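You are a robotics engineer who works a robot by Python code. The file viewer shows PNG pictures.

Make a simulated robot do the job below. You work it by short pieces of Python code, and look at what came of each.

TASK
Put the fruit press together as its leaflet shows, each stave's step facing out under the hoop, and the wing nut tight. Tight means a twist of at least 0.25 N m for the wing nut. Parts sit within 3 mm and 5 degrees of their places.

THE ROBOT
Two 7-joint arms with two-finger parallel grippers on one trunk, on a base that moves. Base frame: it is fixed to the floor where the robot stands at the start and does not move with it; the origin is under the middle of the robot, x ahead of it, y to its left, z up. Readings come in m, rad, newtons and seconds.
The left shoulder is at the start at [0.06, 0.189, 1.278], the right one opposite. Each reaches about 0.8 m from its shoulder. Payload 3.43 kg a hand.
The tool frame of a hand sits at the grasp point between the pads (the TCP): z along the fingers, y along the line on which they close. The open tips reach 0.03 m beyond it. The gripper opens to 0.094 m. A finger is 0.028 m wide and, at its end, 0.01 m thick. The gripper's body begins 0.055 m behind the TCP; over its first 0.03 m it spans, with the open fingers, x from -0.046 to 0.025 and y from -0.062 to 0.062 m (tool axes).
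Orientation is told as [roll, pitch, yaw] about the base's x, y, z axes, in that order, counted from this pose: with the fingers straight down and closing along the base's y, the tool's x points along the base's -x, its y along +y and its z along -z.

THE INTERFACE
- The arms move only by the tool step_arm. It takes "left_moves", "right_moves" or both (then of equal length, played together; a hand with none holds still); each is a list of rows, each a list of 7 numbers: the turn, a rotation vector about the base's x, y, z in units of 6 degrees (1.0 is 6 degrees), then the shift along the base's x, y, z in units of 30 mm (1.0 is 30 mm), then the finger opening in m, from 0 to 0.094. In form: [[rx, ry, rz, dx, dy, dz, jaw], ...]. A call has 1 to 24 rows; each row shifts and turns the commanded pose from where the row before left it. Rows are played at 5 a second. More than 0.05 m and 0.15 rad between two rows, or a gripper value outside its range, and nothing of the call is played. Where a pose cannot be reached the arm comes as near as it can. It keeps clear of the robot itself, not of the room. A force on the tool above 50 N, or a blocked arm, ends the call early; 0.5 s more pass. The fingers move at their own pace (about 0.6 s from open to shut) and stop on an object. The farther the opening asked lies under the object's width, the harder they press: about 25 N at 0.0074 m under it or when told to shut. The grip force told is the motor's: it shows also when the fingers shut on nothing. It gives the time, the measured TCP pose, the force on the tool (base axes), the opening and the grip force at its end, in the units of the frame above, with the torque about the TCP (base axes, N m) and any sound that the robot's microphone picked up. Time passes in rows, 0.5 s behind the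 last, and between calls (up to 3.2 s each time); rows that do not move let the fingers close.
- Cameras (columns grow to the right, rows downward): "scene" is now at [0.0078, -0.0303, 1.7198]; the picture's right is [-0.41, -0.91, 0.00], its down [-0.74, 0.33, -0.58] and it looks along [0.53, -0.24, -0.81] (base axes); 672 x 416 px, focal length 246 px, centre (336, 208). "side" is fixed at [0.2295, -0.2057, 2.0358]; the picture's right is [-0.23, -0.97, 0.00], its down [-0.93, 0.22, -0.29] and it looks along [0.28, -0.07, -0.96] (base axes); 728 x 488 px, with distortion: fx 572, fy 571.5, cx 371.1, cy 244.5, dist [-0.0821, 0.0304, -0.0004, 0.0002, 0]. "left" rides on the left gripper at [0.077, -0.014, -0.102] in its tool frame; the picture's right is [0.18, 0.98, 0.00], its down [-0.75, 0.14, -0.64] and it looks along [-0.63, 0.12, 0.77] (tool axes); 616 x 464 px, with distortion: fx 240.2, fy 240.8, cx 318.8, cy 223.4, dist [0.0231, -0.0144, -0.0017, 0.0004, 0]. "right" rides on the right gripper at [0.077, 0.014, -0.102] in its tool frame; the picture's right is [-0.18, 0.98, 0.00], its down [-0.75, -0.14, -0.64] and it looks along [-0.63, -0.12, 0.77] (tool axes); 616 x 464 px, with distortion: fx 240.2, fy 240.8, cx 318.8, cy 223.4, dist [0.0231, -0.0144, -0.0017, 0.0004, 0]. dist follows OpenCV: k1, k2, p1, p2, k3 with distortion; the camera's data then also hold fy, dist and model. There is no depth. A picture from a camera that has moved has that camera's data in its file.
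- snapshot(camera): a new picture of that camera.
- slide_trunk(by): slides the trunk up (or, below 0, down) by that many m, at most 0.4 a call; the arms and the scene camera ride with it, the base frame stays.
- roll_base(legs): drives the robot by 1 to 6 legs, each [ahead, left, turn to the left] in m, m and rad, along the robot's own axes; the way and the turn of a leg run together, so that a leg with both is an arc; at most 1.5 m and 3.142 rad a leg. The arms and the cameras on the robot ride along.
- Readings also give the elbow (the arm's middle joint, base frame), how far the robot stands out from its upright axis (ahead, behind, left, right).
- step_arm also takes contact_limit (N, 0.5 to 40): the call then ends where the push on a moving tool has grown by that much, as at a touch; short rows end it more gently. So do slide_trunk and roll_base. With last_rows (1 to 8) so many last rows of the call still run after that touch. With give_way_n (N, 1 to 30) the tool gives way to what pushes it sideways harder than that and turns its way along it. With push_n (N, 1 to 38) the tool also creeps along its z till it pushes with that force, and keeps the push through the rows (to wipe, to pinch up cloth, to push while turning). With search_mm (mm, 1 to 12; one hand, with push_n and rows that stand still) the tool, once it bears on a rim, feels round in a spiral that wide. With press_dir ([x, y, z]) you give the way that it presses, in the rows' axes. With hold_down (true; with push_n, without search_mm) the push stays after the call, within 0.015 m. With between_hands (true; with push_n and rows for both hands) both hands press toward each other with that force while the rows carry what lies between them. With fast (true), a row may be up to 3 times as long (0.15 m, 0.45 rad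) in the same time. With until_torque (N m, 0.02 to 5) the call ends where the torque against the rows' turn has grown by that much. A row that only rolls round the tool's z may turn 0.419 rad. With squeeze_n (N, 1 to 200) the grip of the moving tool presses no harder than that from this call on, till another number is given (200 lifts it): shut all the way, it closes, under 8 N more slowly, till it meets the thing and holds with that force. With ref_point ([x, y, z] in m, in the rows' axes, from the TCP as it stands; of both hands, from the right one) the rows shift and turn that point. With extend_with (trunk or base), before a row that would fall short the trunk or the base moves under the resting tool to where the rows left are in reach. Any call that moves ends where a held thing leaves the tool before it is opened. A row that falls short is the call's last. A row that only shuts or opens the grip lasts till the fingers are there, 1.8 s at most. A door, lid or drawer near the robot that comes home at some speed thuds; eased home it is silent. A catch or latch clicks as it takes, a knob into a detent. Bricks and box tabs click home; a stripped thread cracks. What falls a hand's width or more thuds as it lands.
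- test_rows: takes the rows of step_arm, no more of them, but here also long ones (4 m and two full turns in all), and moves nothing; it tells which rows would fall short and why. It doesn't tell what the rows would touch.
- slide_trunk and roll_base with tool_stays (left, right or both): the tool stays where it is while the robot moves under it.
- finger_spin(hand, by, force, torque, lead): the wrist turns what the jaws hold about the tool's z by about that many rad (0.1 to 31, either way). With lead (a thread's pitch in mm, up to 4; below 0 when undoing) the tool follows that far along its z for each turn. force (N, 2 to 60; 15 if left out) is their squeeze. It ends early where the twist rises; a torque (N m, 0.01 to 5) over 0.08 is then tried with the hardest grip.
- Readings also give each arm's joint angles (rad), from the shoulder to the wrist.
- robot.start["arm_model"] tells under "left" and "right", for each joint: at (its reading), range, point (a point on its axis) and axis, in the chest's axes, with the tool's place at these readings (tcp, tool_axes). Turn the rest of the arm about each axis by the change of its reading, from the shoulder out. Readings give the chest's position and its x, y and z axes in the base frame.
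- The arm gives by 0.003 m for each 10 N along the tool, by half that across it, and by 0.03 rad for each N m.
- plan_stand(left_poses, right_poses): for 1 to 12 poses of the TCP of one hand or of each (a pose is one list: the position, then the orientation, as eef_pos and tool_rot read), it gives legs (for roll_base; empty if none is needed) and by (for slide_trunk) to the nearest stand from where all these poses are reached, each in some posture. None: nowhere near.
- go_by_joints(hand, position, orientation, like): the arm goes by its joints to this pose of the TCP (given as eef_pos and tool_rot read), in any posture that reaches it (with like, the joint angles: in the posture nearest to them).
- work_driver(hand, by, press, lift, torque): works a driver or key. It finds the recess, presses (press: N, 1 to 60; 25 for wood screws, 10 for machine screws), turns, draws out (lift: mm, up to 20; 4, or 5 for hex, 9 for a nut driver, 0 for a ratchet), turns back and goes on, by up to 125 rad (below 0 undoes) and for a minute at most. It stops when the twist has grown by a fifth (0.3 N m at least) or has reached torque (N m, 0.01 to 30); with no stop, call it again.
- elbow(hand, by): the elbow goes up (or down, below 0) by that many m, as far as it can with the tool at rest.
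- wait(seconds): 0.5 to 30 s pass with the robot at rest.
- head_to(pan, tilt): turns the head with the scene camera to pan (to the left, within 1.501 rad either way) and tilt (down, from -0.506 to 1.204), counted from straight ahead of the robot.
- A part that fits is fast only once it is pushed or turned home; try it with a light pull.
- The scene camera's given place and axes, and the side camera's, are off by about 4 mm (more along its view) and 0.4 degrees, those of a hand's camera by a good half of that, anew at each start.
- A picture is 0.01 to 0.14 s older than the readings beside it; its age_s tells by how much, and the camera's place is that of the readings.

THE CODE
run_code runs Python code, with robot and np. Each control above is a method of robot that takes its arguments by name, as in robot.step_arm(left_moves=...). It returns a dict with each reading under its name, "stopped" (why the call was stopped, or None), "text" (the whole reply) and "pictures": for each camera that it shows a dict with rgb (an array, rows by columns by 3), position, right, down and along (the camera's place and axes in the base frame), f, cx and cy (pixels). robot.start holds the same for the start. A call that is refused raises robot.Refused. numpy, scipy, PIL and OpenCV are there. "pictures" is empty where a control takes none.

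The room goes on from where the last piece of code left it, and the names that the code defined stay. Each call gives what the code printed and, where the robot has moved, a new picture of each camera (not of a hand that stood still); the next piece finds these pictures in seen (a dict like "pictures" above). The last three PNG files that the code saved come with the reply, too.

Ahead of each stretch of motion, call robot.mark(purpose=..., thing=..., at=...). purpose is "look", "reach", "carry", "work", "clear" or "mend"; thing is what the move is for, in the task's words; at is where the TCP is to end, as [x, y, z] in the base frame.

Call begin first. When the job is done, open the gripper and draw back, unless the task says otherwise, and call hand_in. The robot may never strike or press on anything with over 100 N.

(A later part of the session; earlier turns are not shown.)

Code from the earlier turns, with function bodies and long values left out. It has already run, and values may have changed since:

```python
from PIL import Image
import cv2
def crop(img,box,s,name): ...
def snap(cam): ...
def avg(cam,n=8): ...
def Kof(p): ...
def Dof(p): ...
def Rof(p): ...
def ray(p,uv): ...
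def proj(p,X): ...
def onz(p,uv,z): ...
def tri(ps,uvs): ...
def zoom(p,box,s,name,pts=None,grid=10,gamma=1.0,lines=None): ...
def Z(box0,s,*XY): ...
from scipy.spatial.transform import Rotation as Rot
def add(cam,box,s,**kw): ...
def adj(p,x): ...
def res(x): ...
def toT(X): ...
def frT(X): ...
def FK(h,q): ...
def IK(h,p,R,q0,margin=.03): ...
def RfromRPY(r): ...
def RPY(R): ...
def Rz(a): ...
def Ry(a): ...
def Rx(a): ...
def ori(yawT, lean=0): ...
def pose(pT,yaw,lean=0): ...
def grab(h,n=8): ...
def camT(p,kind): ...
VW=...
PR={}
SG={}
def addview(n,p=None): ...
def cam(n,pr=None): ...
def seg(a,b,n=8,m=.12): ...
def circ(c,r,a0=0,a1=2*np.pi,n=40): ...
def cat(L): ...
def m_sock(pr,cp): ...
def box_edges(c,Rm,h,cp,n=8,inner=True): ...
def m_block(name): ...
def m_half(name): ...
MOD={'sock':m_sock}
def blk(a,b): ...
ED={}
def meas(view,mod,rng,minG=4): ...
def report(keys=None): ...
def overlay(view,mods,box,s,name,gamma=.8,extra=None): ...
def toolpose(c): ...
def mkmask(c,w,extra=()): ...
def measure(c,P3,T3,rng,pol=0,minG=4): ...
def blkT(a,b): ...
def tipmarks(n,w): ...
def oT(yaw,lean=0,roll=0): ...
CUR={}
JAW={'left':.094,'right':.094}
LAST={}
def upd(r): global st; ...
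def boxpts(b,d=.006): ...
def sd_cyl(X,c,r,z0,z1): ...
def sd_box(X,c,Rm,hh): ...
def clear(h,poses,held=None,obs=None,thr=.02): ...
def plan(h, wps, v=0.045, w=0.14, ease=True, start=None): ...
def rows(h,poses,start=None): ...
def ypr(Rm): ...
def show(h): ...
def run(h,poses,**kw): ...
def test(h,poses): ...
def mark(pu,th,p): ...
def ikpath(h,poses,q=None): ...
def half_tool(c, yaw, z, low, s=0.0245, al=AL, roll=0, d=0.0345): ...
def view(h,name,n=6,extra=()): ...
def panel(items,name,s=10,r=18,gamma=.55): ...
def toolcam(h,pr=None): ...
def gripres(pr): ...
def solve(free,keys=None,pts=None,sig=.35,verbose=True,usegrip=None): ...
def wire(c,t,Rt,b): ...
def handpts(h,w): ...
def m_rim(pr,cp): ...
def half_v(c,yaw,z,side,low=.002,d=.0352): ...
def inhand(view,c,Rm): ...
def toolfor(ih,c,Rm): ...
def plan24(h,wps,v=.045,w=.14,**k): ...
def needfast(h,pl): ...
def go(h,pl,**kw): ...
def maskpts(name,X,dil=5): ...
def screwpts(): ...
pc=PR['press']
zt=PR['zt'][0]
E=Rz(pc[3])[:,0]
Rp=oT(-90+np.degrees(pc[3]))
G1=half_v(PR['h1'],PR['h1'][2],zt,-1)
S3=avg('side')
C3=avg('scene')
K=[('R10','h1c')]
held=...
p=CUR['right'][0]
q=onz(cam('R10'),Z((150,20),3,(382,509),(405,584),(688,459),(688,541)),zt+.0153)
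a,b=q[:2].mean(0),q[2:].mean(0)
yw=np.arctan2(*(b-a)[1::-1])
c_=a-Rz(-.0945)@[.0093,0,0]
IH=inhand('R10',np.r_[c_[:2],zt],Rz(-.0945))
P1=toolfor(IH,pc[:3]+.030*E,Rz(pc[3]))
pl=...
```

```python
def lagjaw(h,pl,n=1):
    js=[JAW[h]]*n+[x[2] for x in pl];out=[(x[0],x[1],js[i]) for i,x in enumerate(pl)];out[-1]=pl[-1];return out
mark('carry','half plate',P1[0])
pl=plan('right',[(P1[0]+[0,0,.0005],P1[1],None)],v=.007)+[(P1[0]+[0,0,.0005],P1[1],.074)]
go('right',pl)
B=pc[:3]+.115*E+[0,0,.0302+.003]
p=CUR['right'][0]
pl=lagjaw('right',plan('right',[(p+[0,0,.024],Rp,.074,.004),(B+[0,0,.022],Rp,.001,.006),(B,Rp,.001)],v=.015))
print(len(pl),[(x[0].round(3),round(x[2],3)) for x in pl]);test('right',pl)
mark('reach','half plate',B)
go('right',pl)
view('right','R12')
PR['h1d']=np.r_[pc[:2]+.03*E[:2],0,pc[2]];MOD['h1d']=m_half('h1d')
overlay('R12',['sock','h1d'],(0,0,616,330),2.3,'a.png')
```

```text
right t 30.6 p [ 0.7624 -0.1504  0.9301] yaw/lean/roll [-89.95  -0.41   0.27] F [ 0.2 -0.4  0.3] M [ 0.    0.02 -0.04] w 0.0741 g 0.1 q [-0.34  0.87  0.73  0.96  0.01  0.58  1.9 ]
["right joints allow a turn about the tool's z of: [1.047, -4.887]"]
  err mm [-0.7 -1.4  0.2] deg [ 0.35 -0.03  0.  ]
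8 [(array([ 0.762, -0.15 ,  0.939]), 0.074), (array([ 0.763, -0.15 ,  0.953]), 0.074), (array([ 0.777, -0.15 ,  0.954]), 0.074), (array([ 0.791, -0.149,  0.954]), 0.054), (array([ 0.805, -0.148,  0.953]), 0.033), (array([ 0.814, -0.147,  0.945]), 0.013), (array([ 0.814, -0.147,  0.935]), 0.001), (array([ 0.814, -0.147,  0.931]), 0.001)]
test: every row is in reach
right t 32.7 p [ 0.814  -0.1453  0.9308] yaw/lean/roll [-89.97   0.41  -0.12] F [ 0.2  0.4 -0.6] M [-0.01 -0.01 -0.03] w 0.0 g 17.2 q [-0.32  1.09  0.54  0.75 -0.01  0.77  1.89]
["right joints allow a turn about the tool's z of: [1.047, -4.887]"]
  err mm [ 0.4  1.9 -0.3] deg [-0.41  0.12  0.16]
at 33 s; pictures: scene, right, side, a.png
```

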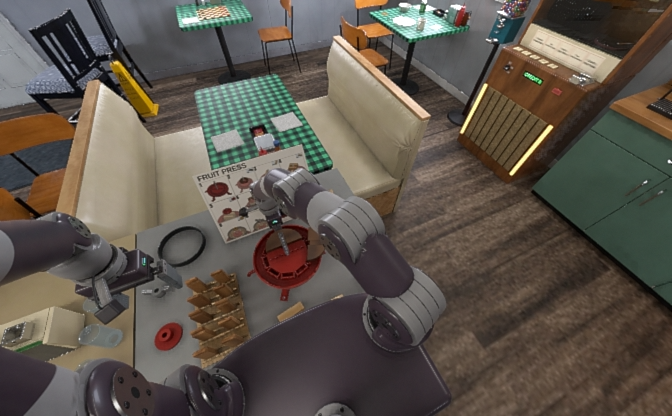

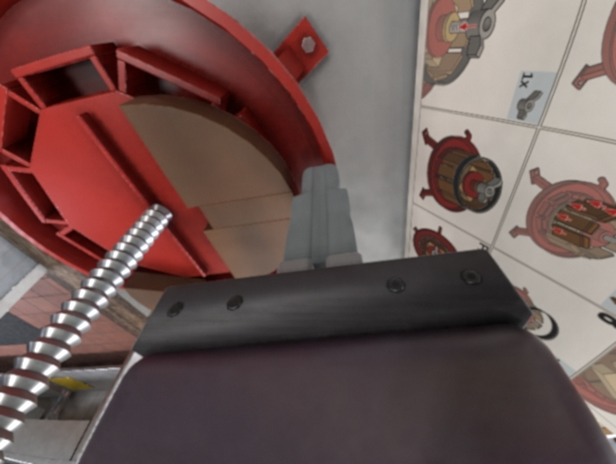

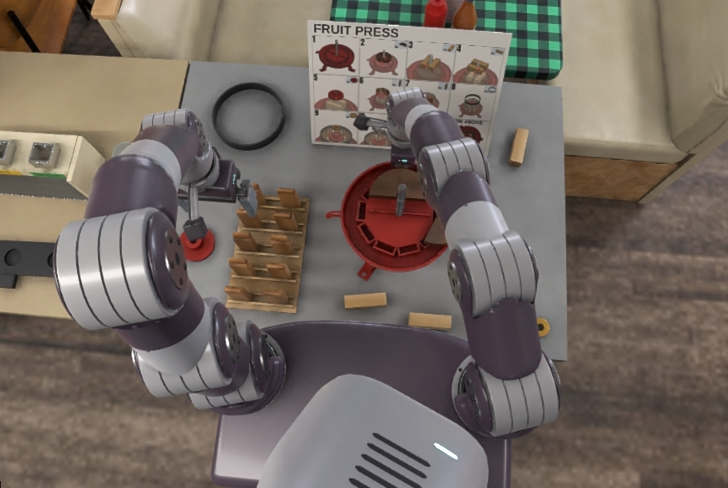

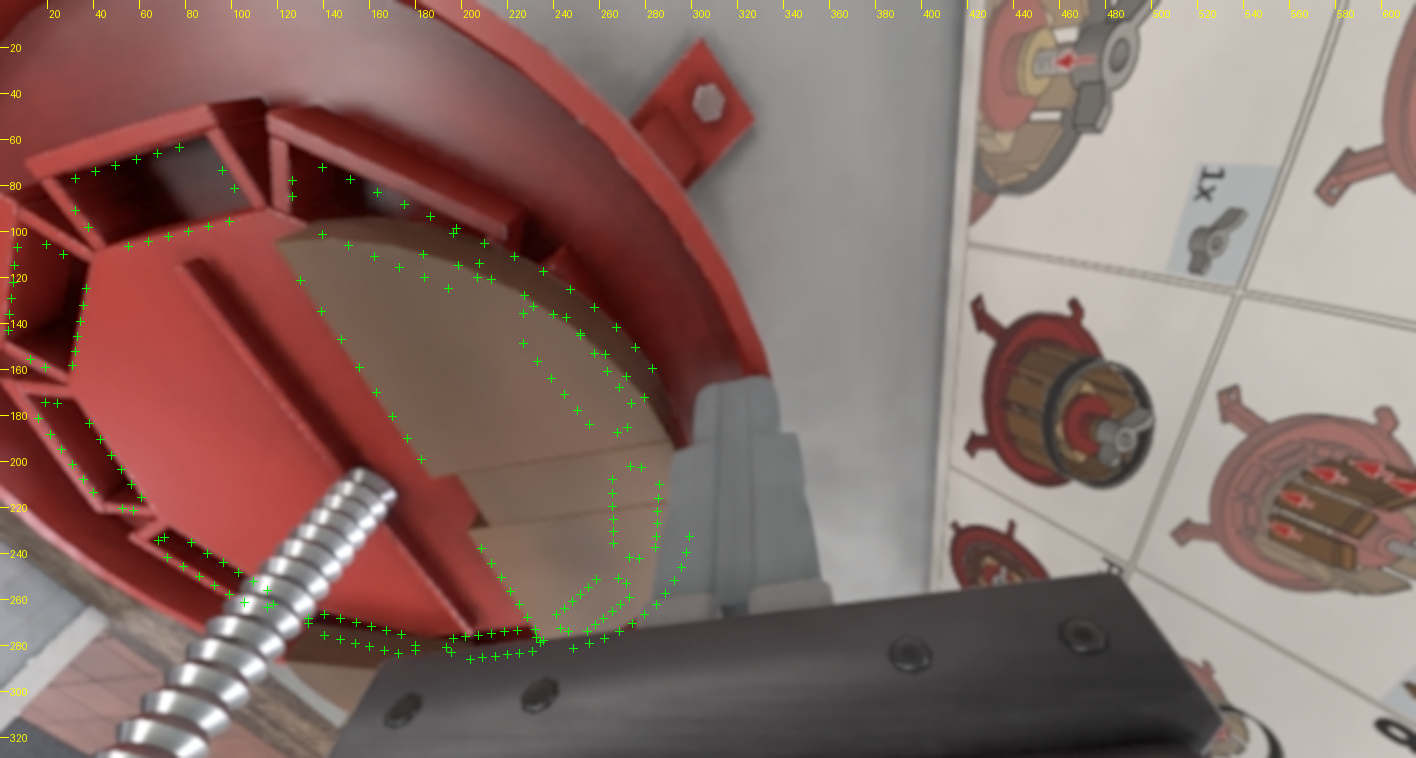

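```python
for n in('R11','R12'):t,Rt=toolpose(VW[n]);print(n,t,ypr(Rt))
t,Rt=toolpose(camT(snap('right'),'right'));print('now',t,ypr(Rt));print(LAST['right'][0],ypr(LAST['right'][1]))
maskpts('R12',screwpts());maskpts('R11',screwpts());maskpts('R11',held@toolpose(VW['R11'])[1].T+toolpose(VW['R11'])[0],9)
K=[('R12','h1d')]
PR['h1d'][1]-=.0015;SG['h1d']=(PR['h1d'].copy(),np.array([1,1,1,.0003]))
for rng in(4,2):
    meas('R12','h1d',rng,3);solve(['h1d'],K,[],verbose=rng==2)
print(onz(cam('R12'),Z((0,0),2.3,(459,476),(488,526)),pc[2]+.0153),pc[:2])
meas('R11','sock',3);solve(['v_R11'],[('R11','sock')],[]);print(PR['v_R11']);report([('R11','sock')])
```

```text
R11 [ 0.767  -0.1469  0.9416] [-90.05   0.37   0.24]
R12 [ 0.8132 -0.1445  0.9308] [-89.97   0.41  -0.12]
now [ 0.8132 -0.1445  0.9308] [-89.97   0.41  -0.12]
[ 0.8148 -0.1461  0.9309] [-89.99   0.4    0.  ]
h1d [ 0.728  -0.1459 -0.0031  0.8983] +- [0.0002 0.0002 0.0023 0.0003]
[[ 0.7379 -0.1378  0.9133]
 [ 0.7371 -0.1555  0.9133]] [ 0.6986 -0.147 ]
[-0.0007 -0.0002 -0.0003  0.0004 -0.0005 -0.0004]
R11 sock 67 0.52 |
at 33 s; pictures: none, as the robot has not moved
```

```python
VS=np.r_[[.0006]*3,[.0012]*3]
for n in VW:
    if VW[n]['kind']!='side':SG['v_'+n]=(np.zeros(6),VS)
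def addview(n,p=None):
    if p is not None: VW[n]=p
    PR['v_'+n]=np.zeros(6);SG['v_'+n]=(np.zeros(6),VS if VW[n]['kind']!='side' else VS*.01)
def halfpts(x): return np.concatenate([circ([0,0,z],.068,-1.57,1.57,20)[0] for z in(0,.0153)])@Rz(x[2]).T+[x[0],x[1],x[3]]
m0=VW['R12']['mask'].copy();maskpts('R12',halfpts(PR['h1d']),7);maskpts('R12',halfpts([.70,-.226,-2.0,.898]),9)
for rng in(4,2):
    meas('R12','sock',rng);meas('R11','sock',rng);solve(['v_R12','v_R11'],[('R12','sock'),('R11','sock')],[])
VW['R12']['mask']=m0
solve(['h1d'],K,[]);report([('R12','sock'),('R11','sock')]+K);print(PR['v_R12'],PR['v_R11'])
print(onz(cam('R12'),Z((0,0),2.3,(459,476),(488,526)),pc[2]+.0153),pc[:2])
def truetool(n):
    c=cam(n);q=toolcam(VW[n]['kind']);Rt=Rof(c).T@Rof(q);return c['position']-Rt@q['position'],Rt
print(truetool('R12')[0],ypr(truetool('R12')[1]))
overlay('R12',['sock','h1d'],(0,30,330,300),4,'a.png')
```

```text
h1d [ 0.7276 -0.1466 -0.0016  0.8983] +- [0.0002 0.0002 0.0023 0.0003]
R12 sock 63 0.35 | R11 sock 63 0.30 | R12 h1d 29 0.25 | 
[ 0.0001  0.0009  0.0001 -0.0001  0.0005 -0.0014] [-0.0007 -0.0003 -0.0004  0.0008 -0.0003 -0.0009]
[[ 0.7375 -0.1389  0.9133]
 [ 0.7367 -0.1567  0.9133]] [ 0.6986 -0.147 ]
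[ 0.8131 -0.1452  0.9313] [-89.89   0.41  -0.15]
at 33 s; pictures: a.png
```

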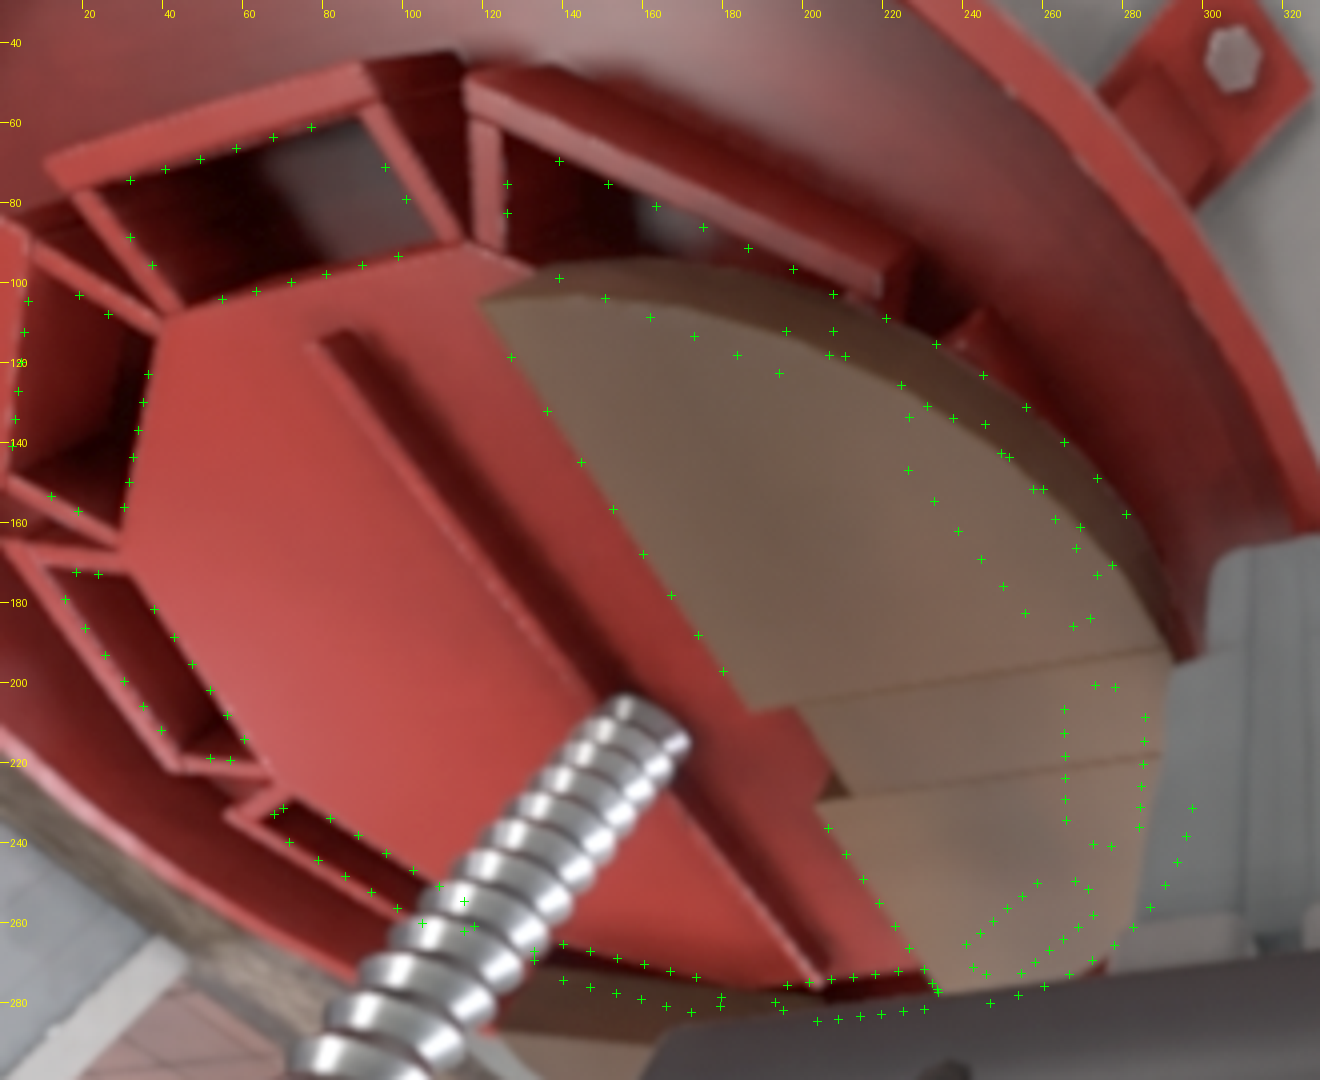

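```python
B2=pc[:3]+.0755*E+[0,0.0015,.0302+.003]
mark('work','half plate',B2)
pl=plan('right',[(B2,Rp,.001)],v=.005,ease=False)
run('right',pl,contact_limit=5)
view('right','R13')
PR['h1d']=np.r_[pc[:2],0,pc[2]]
overlay('R13',['h1d'],(0,0,616,330),2.3,'a.png')
# the displaced half, from the fixed cameras
q=onz(cam('S3'),Z((330,150),8,(977,298),(747,732)),pc[2]+.014)
PR['h2e']=np.r_[blkT(q[1],q[0])-[0,0,np.pi/2],pc[2]-.001];MOD['h2e']=m_half('h2e');SG['h2e']=(PR['h2e'].copy(),np.array([1,1,1,.001]))
K=[('S3','h2e'),('C3','h2e')]
for rng in(2,1.5):
    for v,m in K+[('S3','sock'),('C3','sock')]:meas(v,m,rng,3)
    solve(['h2e','v_C3'],K+[('C3','sock')],[],verbose=rng<2)
print(q);overlay('S3',['h2e'],(400,170,480,260),8,'b.png')
```

```text
right t 35.1 p [ 0.7764 -0.1464  0.9317] yaw/lean/roll [-89.91  -0.27   0.01] F [ 2.8  0.2 -0.5] M [ 0.02 -0.03  0.  ] w 0.0 g 16.9 q [-0.34  0.9   0.72  0.87  0.    0.64  1.9 ]
STOPPED stopped in row 8 (right hand): the force on the tool changed by as much as was asked; the commanded pose now lies on the row's line, as far along as the tool got
["right joints allow a turn about the tool's z of: [1.047, -4.887]", "stopped in row 8 (right hand): the force on the tool changed by as much as was asked; the commanded pose now lies on the row's line, as far along as the tool got"]
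h2e [ 0.7012 -0.2251 -1.9675  0.8969] +- [0.0005 0.0002 0.0047 0.001 ]
[[ 0.7623 -0.2548  0.912 ]
 [ 0.637  -0.2001  0.912 ]]
at 35 s; pictures: scene, right, side, a.png, b.png
```

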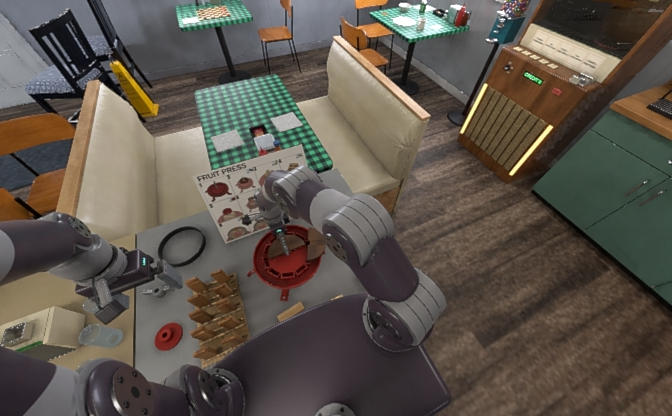

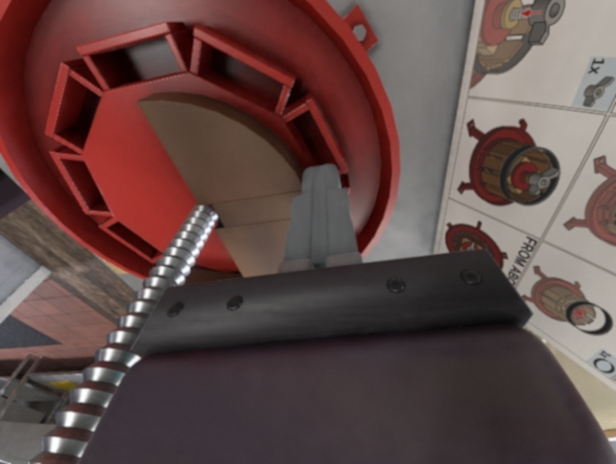

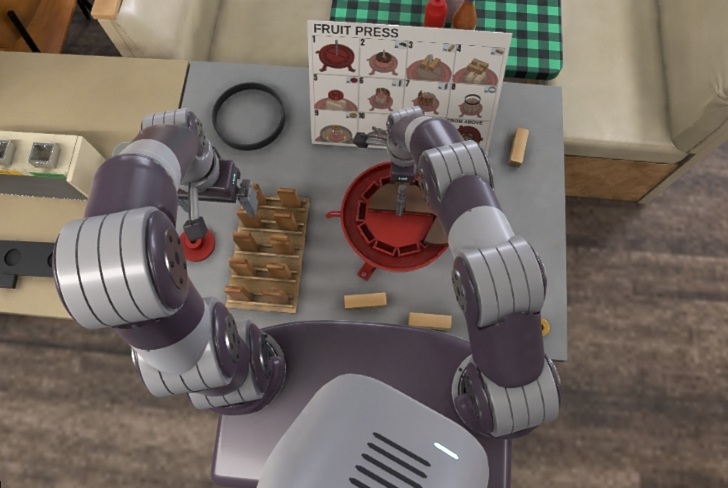

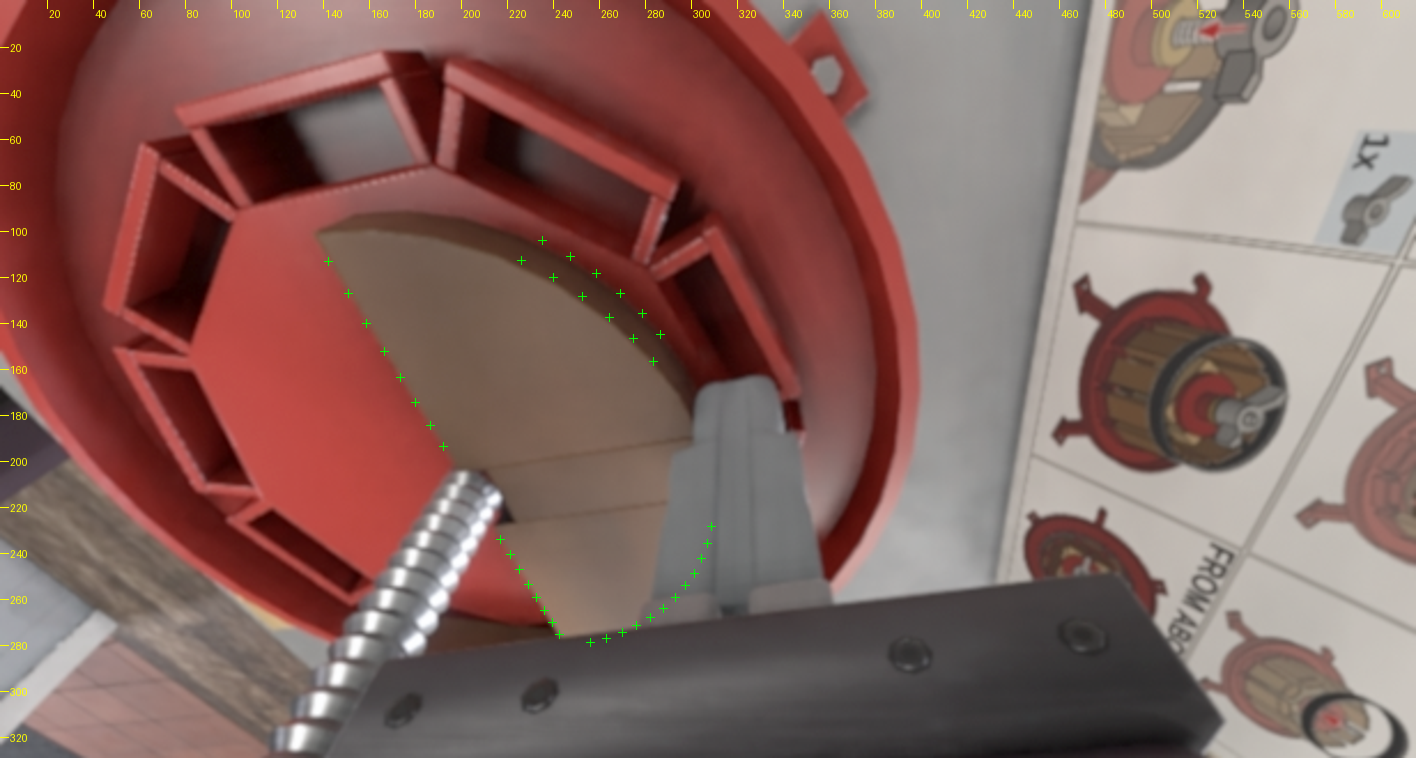

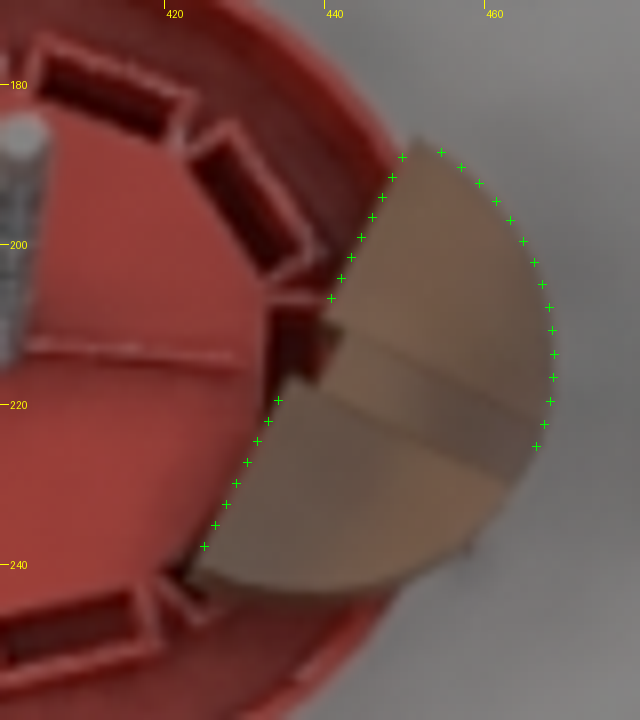

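```python
CMD={}
def run(h,poses,**kw):
    s0=CMD.get(h) or CUR[h]
    rw=rows(h,poses,s0);nc=int(np.ceil(len(rw)/24));k=int(np.ceil(len(rw)/nc))
    for i in range(0,len(rw),k):
        r=robot.step_arm(**{h+'_moves':rw[i:i+k]},**kw)
        if r['stopped']:break
    JAW[h]=poses[-1][2];upd(r);show(h)
    if r['stopped'] or any(k in kw for k in('push_n','give_way_n','search_mm')): CMD[h]=None
    else:
        e=CUR[h][0]-poses[-1][0];er=Rot.from_matrix(CUR[h][1]@poses[-1][1].T).as_rotvec()
        print('  err mm',(e*1e3).round(1),'deg',np.degrees(er).round(2))
        CMD[h]=(poses[-1][0]+.4*e,Rot.from_rotvec(.4*er).as_matrix()@poses[-1][1])
    return r
def needfast(h,pl):
    r=np.array(rows(h,pl,CMD.get(h)));return bool((np.linalg.norm(r[:,:3],axis=1)*np.radians(6)>.149).any() or (np.linalg.norm(r[:,3:6],axis=1)*.03>.0495).any())
p=CUR['right'][0];zz=pc[2]+.0302+.004
pl=plan('right',[([.794,-.150,zz+.003],Rp,None,.008),([.794,-.260,zz+.003],None,None,.012),([.778,-.260,zz],None,None)],v=.025)+plan('right',[([.759,-.260,zz],Rp,None)],v=.005,start=(np.array([.778,-.26,zz]),Rp),ease=False)
print([x[0].round(3) for x in pl]);test('right',pl)
mark('mend','half plate',pl[-1][0])
go('right',pl)
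view('right','R14');overlay('R14',['h1d','h2e','sock'],(0,0,616,330),2.3,'a.png')
```

```text
[array([ 0.79 , -0.15 ,  0.934]), array([ 0.794, -0.174,  0.935]), array([ 0.794, -0.198,  0.935]), array([ 0.794, -0.223,  0.935]), array([ 0.794, -0.248,  0.935]), array([ 0.785, -0.26 ,  0.934]), array([ 0.778, -0.26 ,  0.932]), array([ 0.773, -0.26 ,  0.932]), array([ 0.768, -0.26 ,  0.932]), array([ 0.764, -0.26 ,  0.932]), array([ 0.759, -0.26 ,  0.932])]
test: every row is in reach
right t 37.7 p [ 0.7583 -0.2609  0.9302] yaw/lean/roll [-90.32   0.07  -0.12] F [-0.4 -0.8 -0.4] M [-0.01 -0.    0.01] w 0.0 g 17.6 q [-0.1   0.76  0.84  1.03 -0.    0.52  1.68]
["right joints allow a turn about the tool's z of: [1.222, -4.538]"]
  err mm [-0.7 -0.9 -2. ] deg [-0.07  0.12 -0.19]
at 38 s; pictures: scene, right, side, a.png
```

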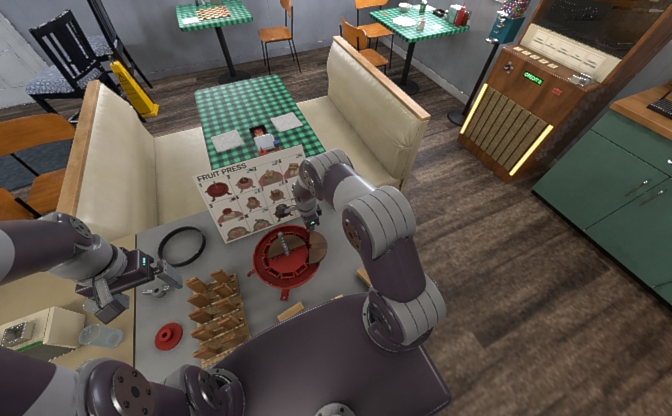

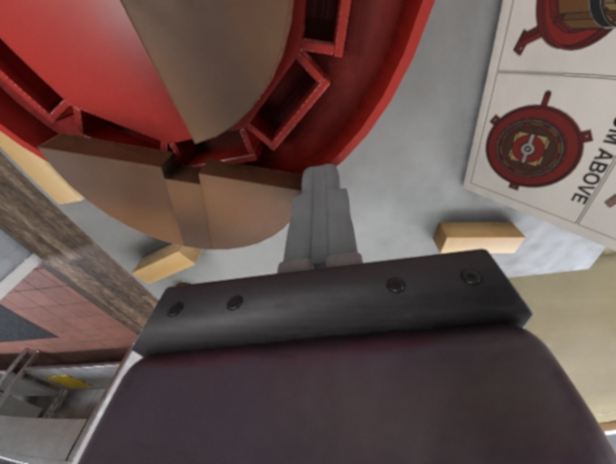

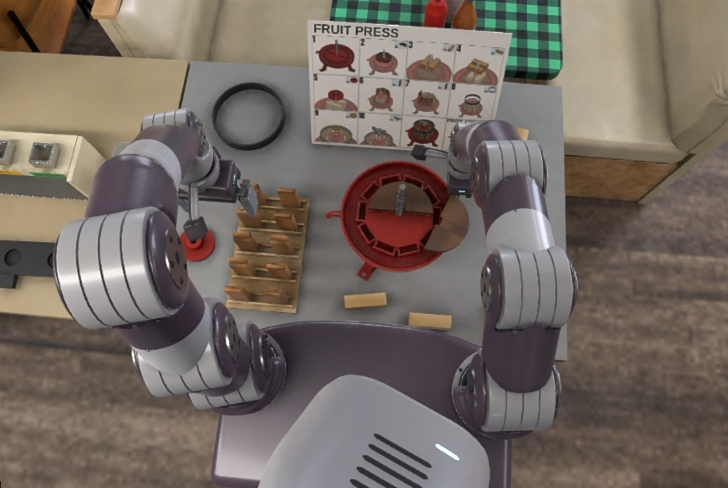

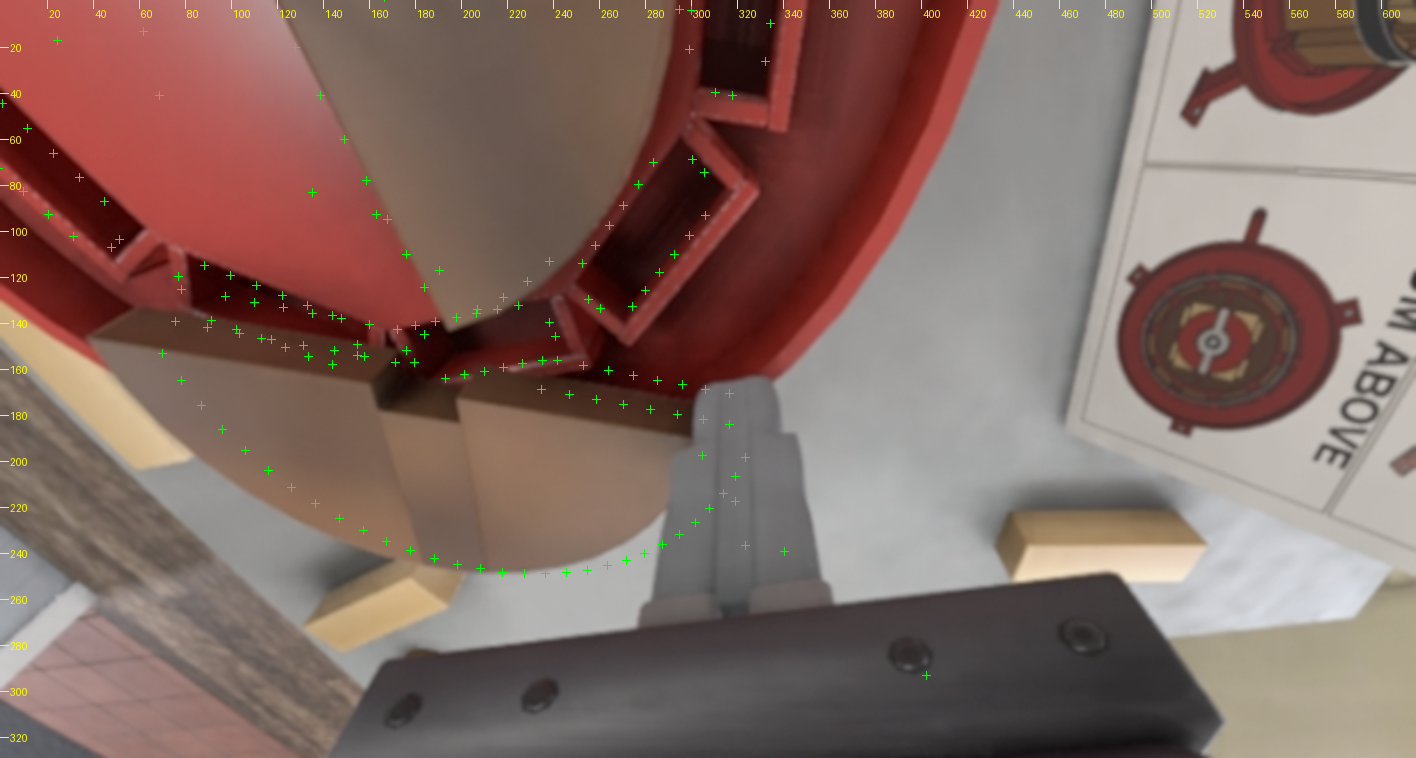

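```python
q=onz(cam('R14'),Z((0,0),2.3,(88,337),(369,382),(458,396),(690,436)),pc[2]+.0153);print(q)
yw=np.arctan2(*(q[3]-q[0])[1::-1])-np.pi/2;c_=(q[1]+q[2])/2-Rz(yw)@[.0026,0,0]
PR['h2f']=np.r_[c_[:2],yw,pc[2]-.001];MOD['h2f']=m_half('h2f');SG['h2f']=(PR['h2f'].copy(),np.array([1,1,1,.001]))
addview('S4',camT(avg('side'),'side'))
K=[('S4','h2f'),('R14','h2f')]
for rng in(2.5,1.5):
    for v,m in K:meas(v,m,rng,3)
    solve(['h2f'],K,[],verbose=rng<2)
print(c_,yw);report(K)
x=PR['h2f'];G=half_v(x,x[2],pc[2],1,low=.003)
d=Rz(x[2]).T@(np.array([.7006,-.215,0])-[x[0],x[1],0]);print('corner of other half',d)
overlay('R14',['h2f'],(0,100,330,300),4,'a.png')
zoom(VW['R14'],(470,80,610,200),9,'b.png',grid=10)
p=CUR['right'][0]
pl=lagjaw('right',plan24('right',[(p+[.006,0,.035],None,.001,.01),(G[0]+[0,0,.032],G[1],.075,.006),(G[0]+[0,0,.02],G[1],.075,0)],v=.025))
print(len(pl),clear('right',pl),[(x[0].round(3),round(x[2],3)) for x in pl]);test('right',pl)
```

```text
[[ 0.6229 -0.2031  0.9133]
 [ 0.6773 -0.2244  0.9133]
 [ 0.6955 -0.2315  0.9133]
 [ 0.7461 -0.2521  0.9133]]
h2f [ 0.6865 -0.2257 -1.9632  0.8971] +- [0.0004 0.0001 0.002  0.0003]
[ 0.6874 -0.2255  0.9133] -1.9490102179126798
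S4 h2f 31 0.21 | R14 h2f 18 0.49 | 
corner of other half [-0.0153  0.009   0.    ]
12 {('fing', 'tray'): (0.0164, 0), ('fing', 'halves'): (0.0077, 11), ('cam', 'screw'): (0.0081, 5)} [(array([ 0.761, -0.261,  0.944]), 0.001), (array([ 0.76 , -0.261,  0.964]), 0.001), (array([ 0.752, -0.261,  0.965]), 0.003), (array([ 0.741, -0.26 ,  0.965]), 0.011), (array([ 0.731, -0.26 ,  0.964]), 0.02), (array([ 0.72 , -0.26 ,  0.964]), 0.028), (array([ 0.71 , -0.259,  0.964]), 0.037), (array([ 0.7  , -0.259,  0.964]), 0.045), (array([ 0.689, -0.259,  0.964]), 0.054), (array([ 0.679, -0.258,  0.963]), 0.062), (array([ 0.673, -0.258,  0.958]), 0.07), (array([ 0.673, -0.258,  0.951]), 0.075)]
test: every row is in reach
at 38 s; pictures: scene, side, a.png, b.png
```

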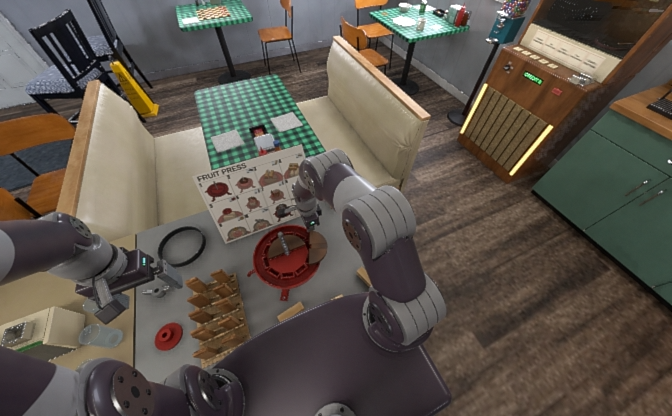

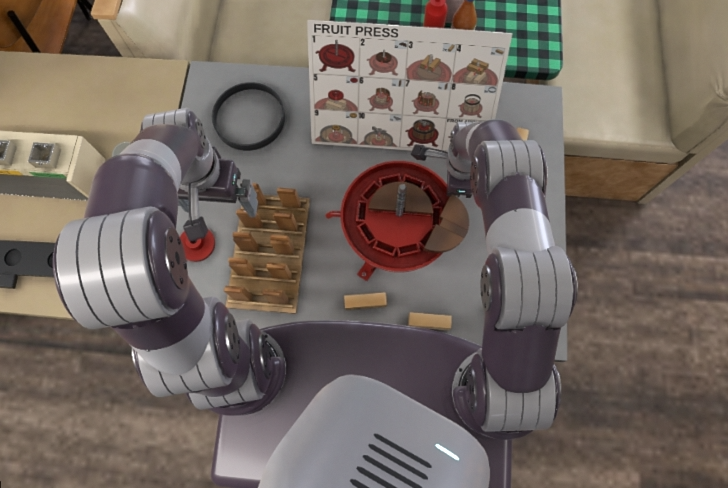

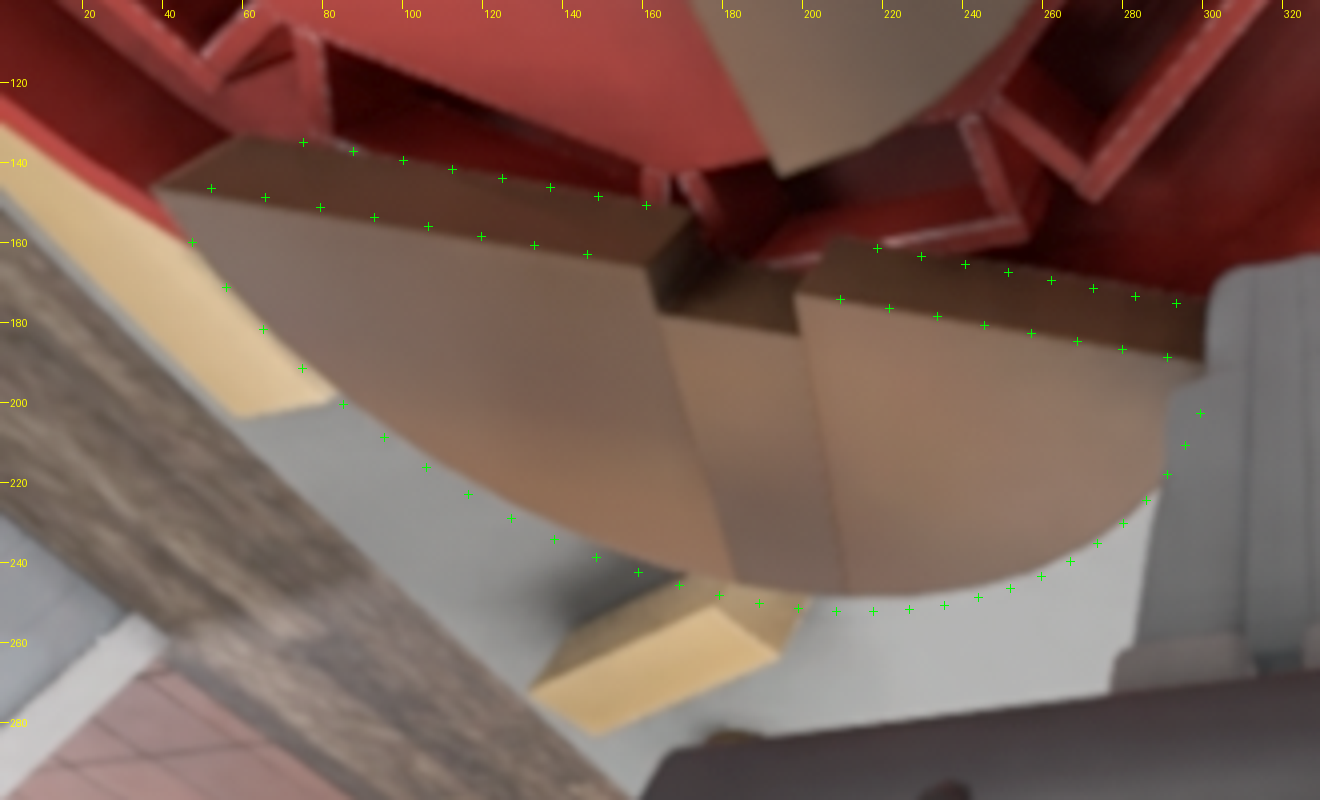

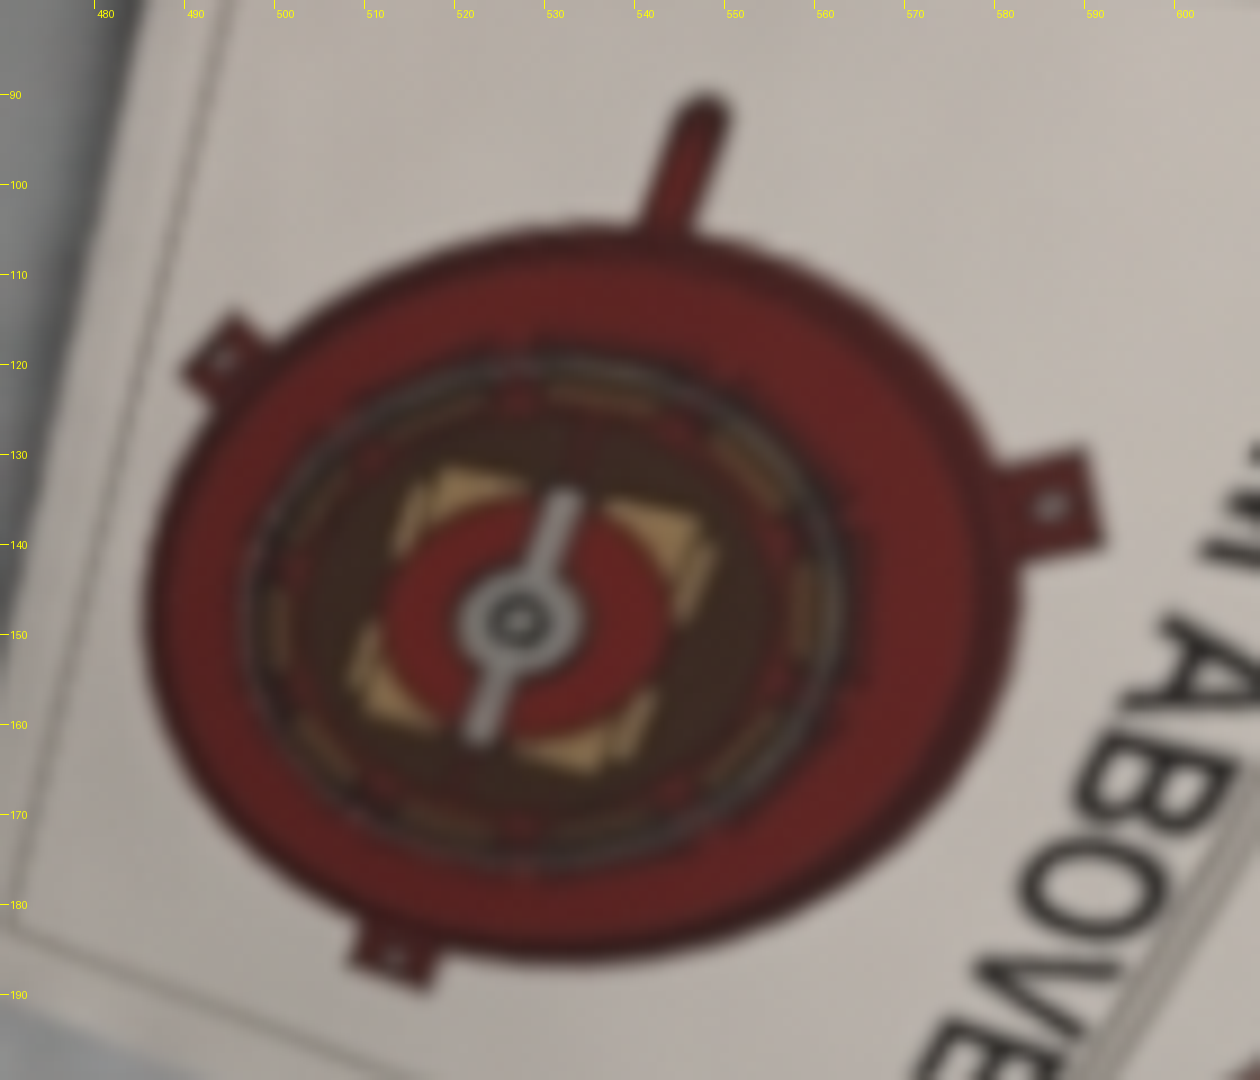

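```python
pl=lagjaw('right',plan24('right',[(p+[.006,-.003,.035],None,.001,.01),([.735,-.285,.968],oT(-50),.04,.03),(G[0]+[0,0,.034],G[1],.075,.006),(G[0]+[0,0,.02],G[1],.075,0)],v=.025))
print(len(pl),clear('right',pl,thr=.03))
mark('mend','half plate',G[0])
go('right',pl)
view('right','R15');overlay('R15',['h2f','h1d'],(150,20,560,300),3,'a.png')
def rectify(c,o,ex,ey,W_,H_,res,name):
    g=np.array(np.meshgrid(np.arange(W_),np.arange(H_))).reshape(2,-1).T
    uv=proj(c,o+g[:,:1]*res*ex+g[:,1:]*res*ey).astype(np.float32).reshape(H_,W_,2)
    im=cv2.remap(c['rgb'],uv[...,0],uv[...,1],cv2.INTER_CUBIC);im=(255*(im/255.)**.7).astype(np.uint8);Image.fromarray(im).save(name);return im
for n,a,b in [('TL',(76,60),(530,98)),('TR',(1305,140),(1070,66)),('BL',(101,802),(576,476)),('BR',(1158,873),(1067,440))]:
    X,e=tri([cam('S'),cam('C0'),]+([cam('R14')] if n=='BR' else []),[Z((295,10),6,a),Z((200,95),6,b)]+([Z((0,0),2.3,(1064,430))] if n=='BR' else []));print(n,X)
ey=-np.array([np.sin(np.radians(30)),0,np.cos(np.radians(30))]);o=np.array([.895,-.23,.80])-.10*ey
im=rectify(cam('R14'),o,np.array([0,-1,0]),ey,1200,1000,.0001,'b.png')
```

```text
12 {('fing', 'tray'): (0.0165, 0), ('fing', 'halves'): (0.0077, 11), ('cam', 'screw'): (0.023, 5)}
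right t 40.4 p [ 0.6733 -0.2585  0.9519] yaw/lean/roll [-22.45   0.13   0.08] F [-0.1  0.1 -0.9] M [-0.02 -0.05 -0.04] w 0.0749 g 0.1 q [-0.13  0.44  1.02  1.37 -0.    0.31  0.52]
["right joints allow a turn about the tool's z of: [2.443, -3.491]"]
  err mm [ 0.3 -0.3  0.8] deg [ 0.03 -0.15  0.04]
TL [1.0469 0.0706 1.0622]
TR [ 1.0514 -0.35    1.0573]
BL [0.8931 0.071  0.8088]
BR [ 0.8989 -0.3511  0.7987]
at 40 s; pictures: scene, right, side, a.png, b.png
```

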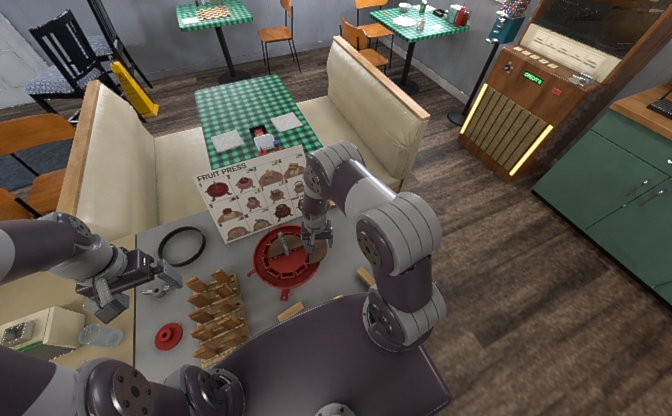

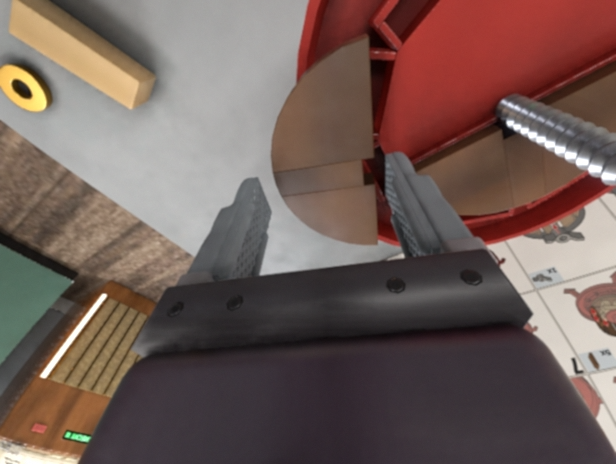

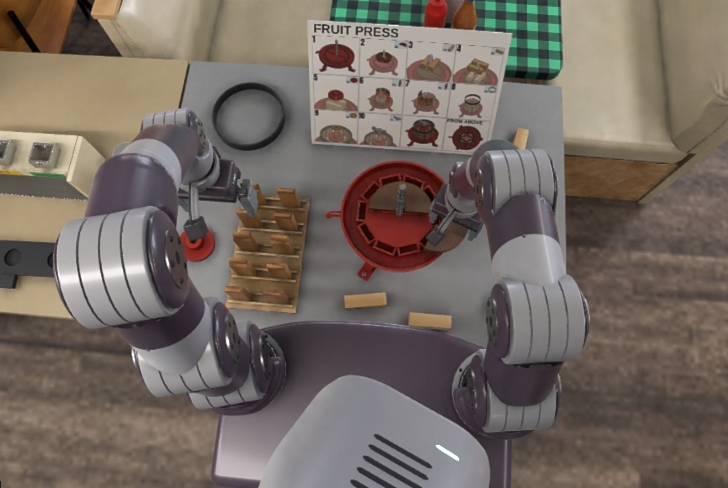

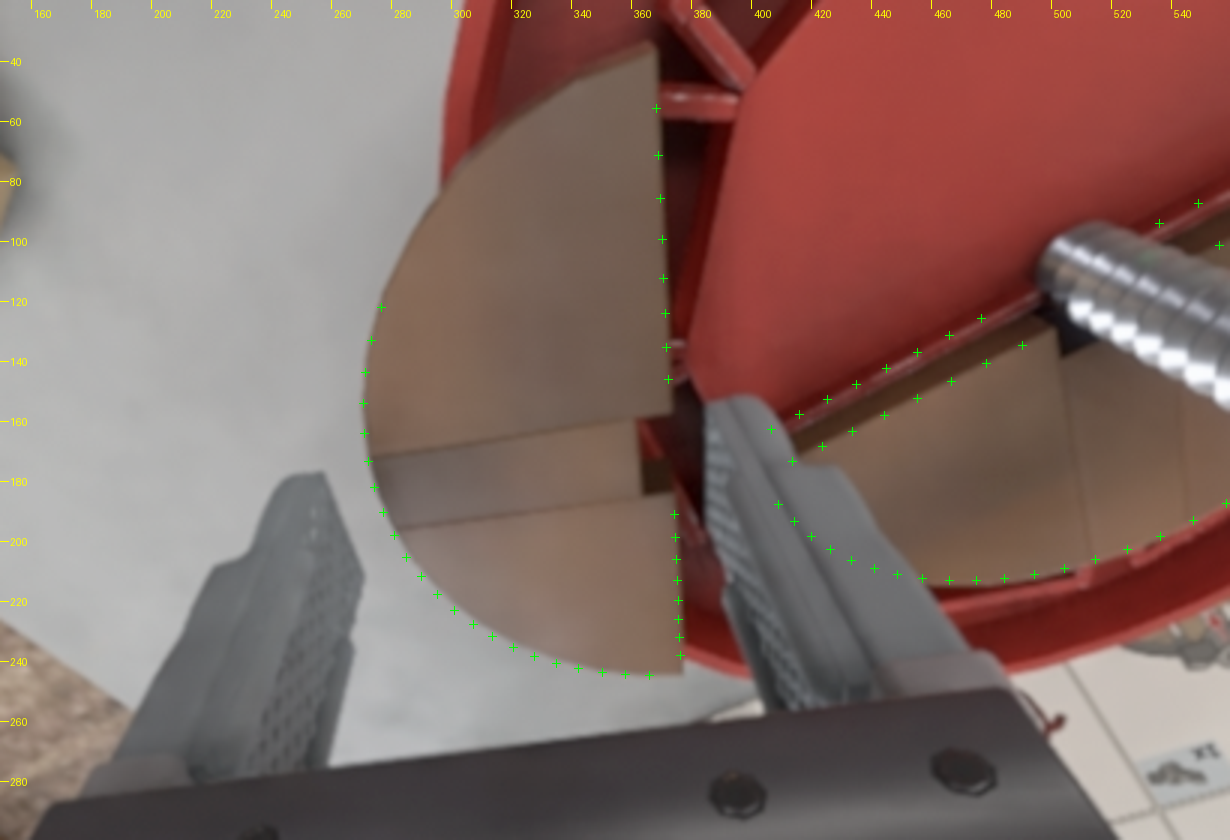

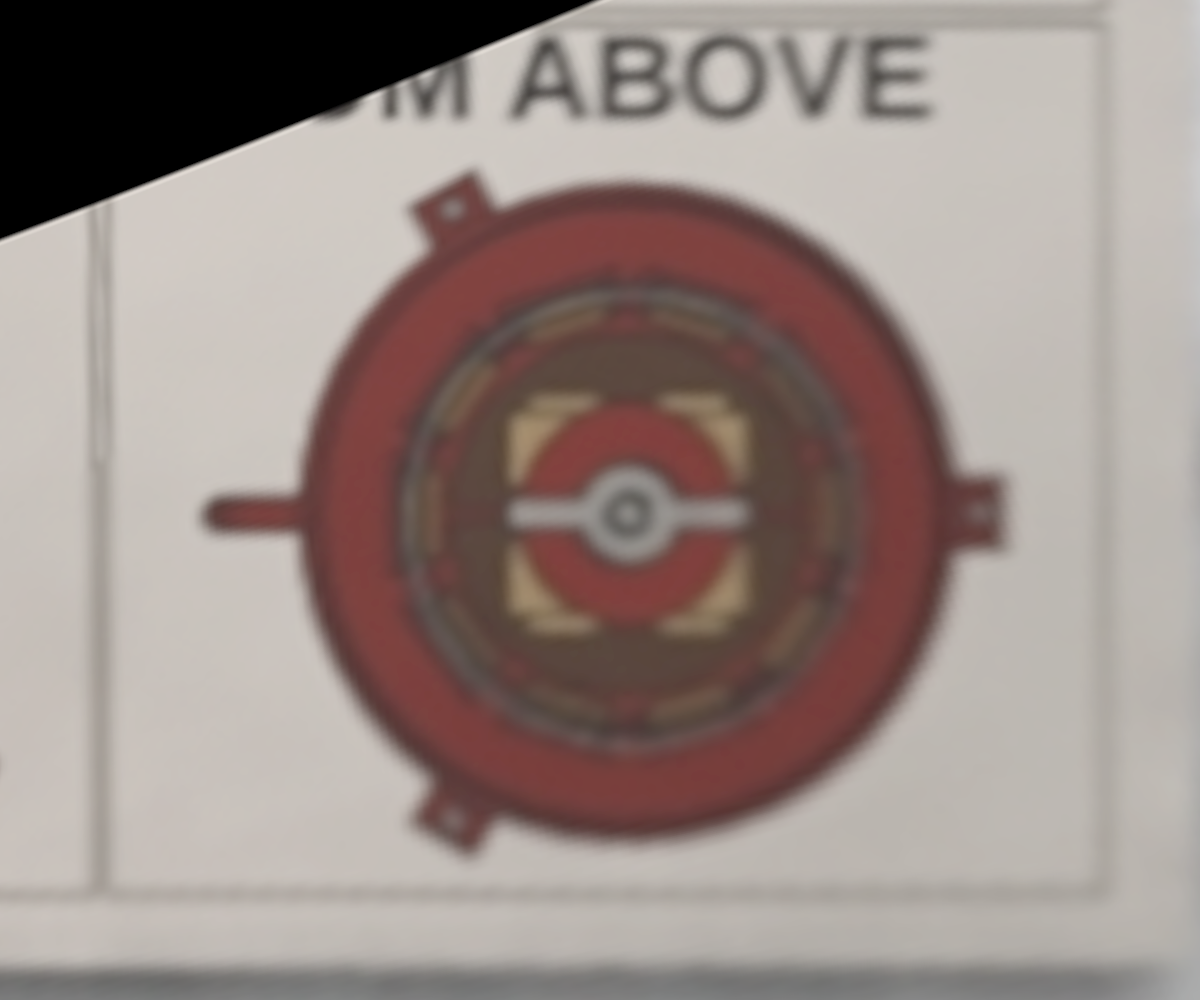

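```python
G=half_v(x,x[2],pc[2],1,low=.003,d=.0347)
mark('mend','half plate',G[0])
run('right',plan('right',[(*G,.075)],v=.008)+[(*G,.05)])
view('right','R16');overlay('R16',['h2f'],(150,20,560,300),3,'a.png',extra=None)
```

```text
right t 42.1 p [ 0.6733 -0.2576  0.9313] yaw/lean/roll [-22.58   0.14   0.01] F [-0.3  0.2 -0.1] M [-0.01 -0.01 -0.03] w 0.0655 g 25.4 q [-0.14  0.51  1.03  1.32 -0.    0.28  0.53]
["right joints allow a turn about the tool's z of: [2.443, -3.491]"]
  err mm [0.1 0.1 0.1] deg [-0.04 -0.13 -0.1 ]
at 42 s; pictures: scene, right, side, a.png
```

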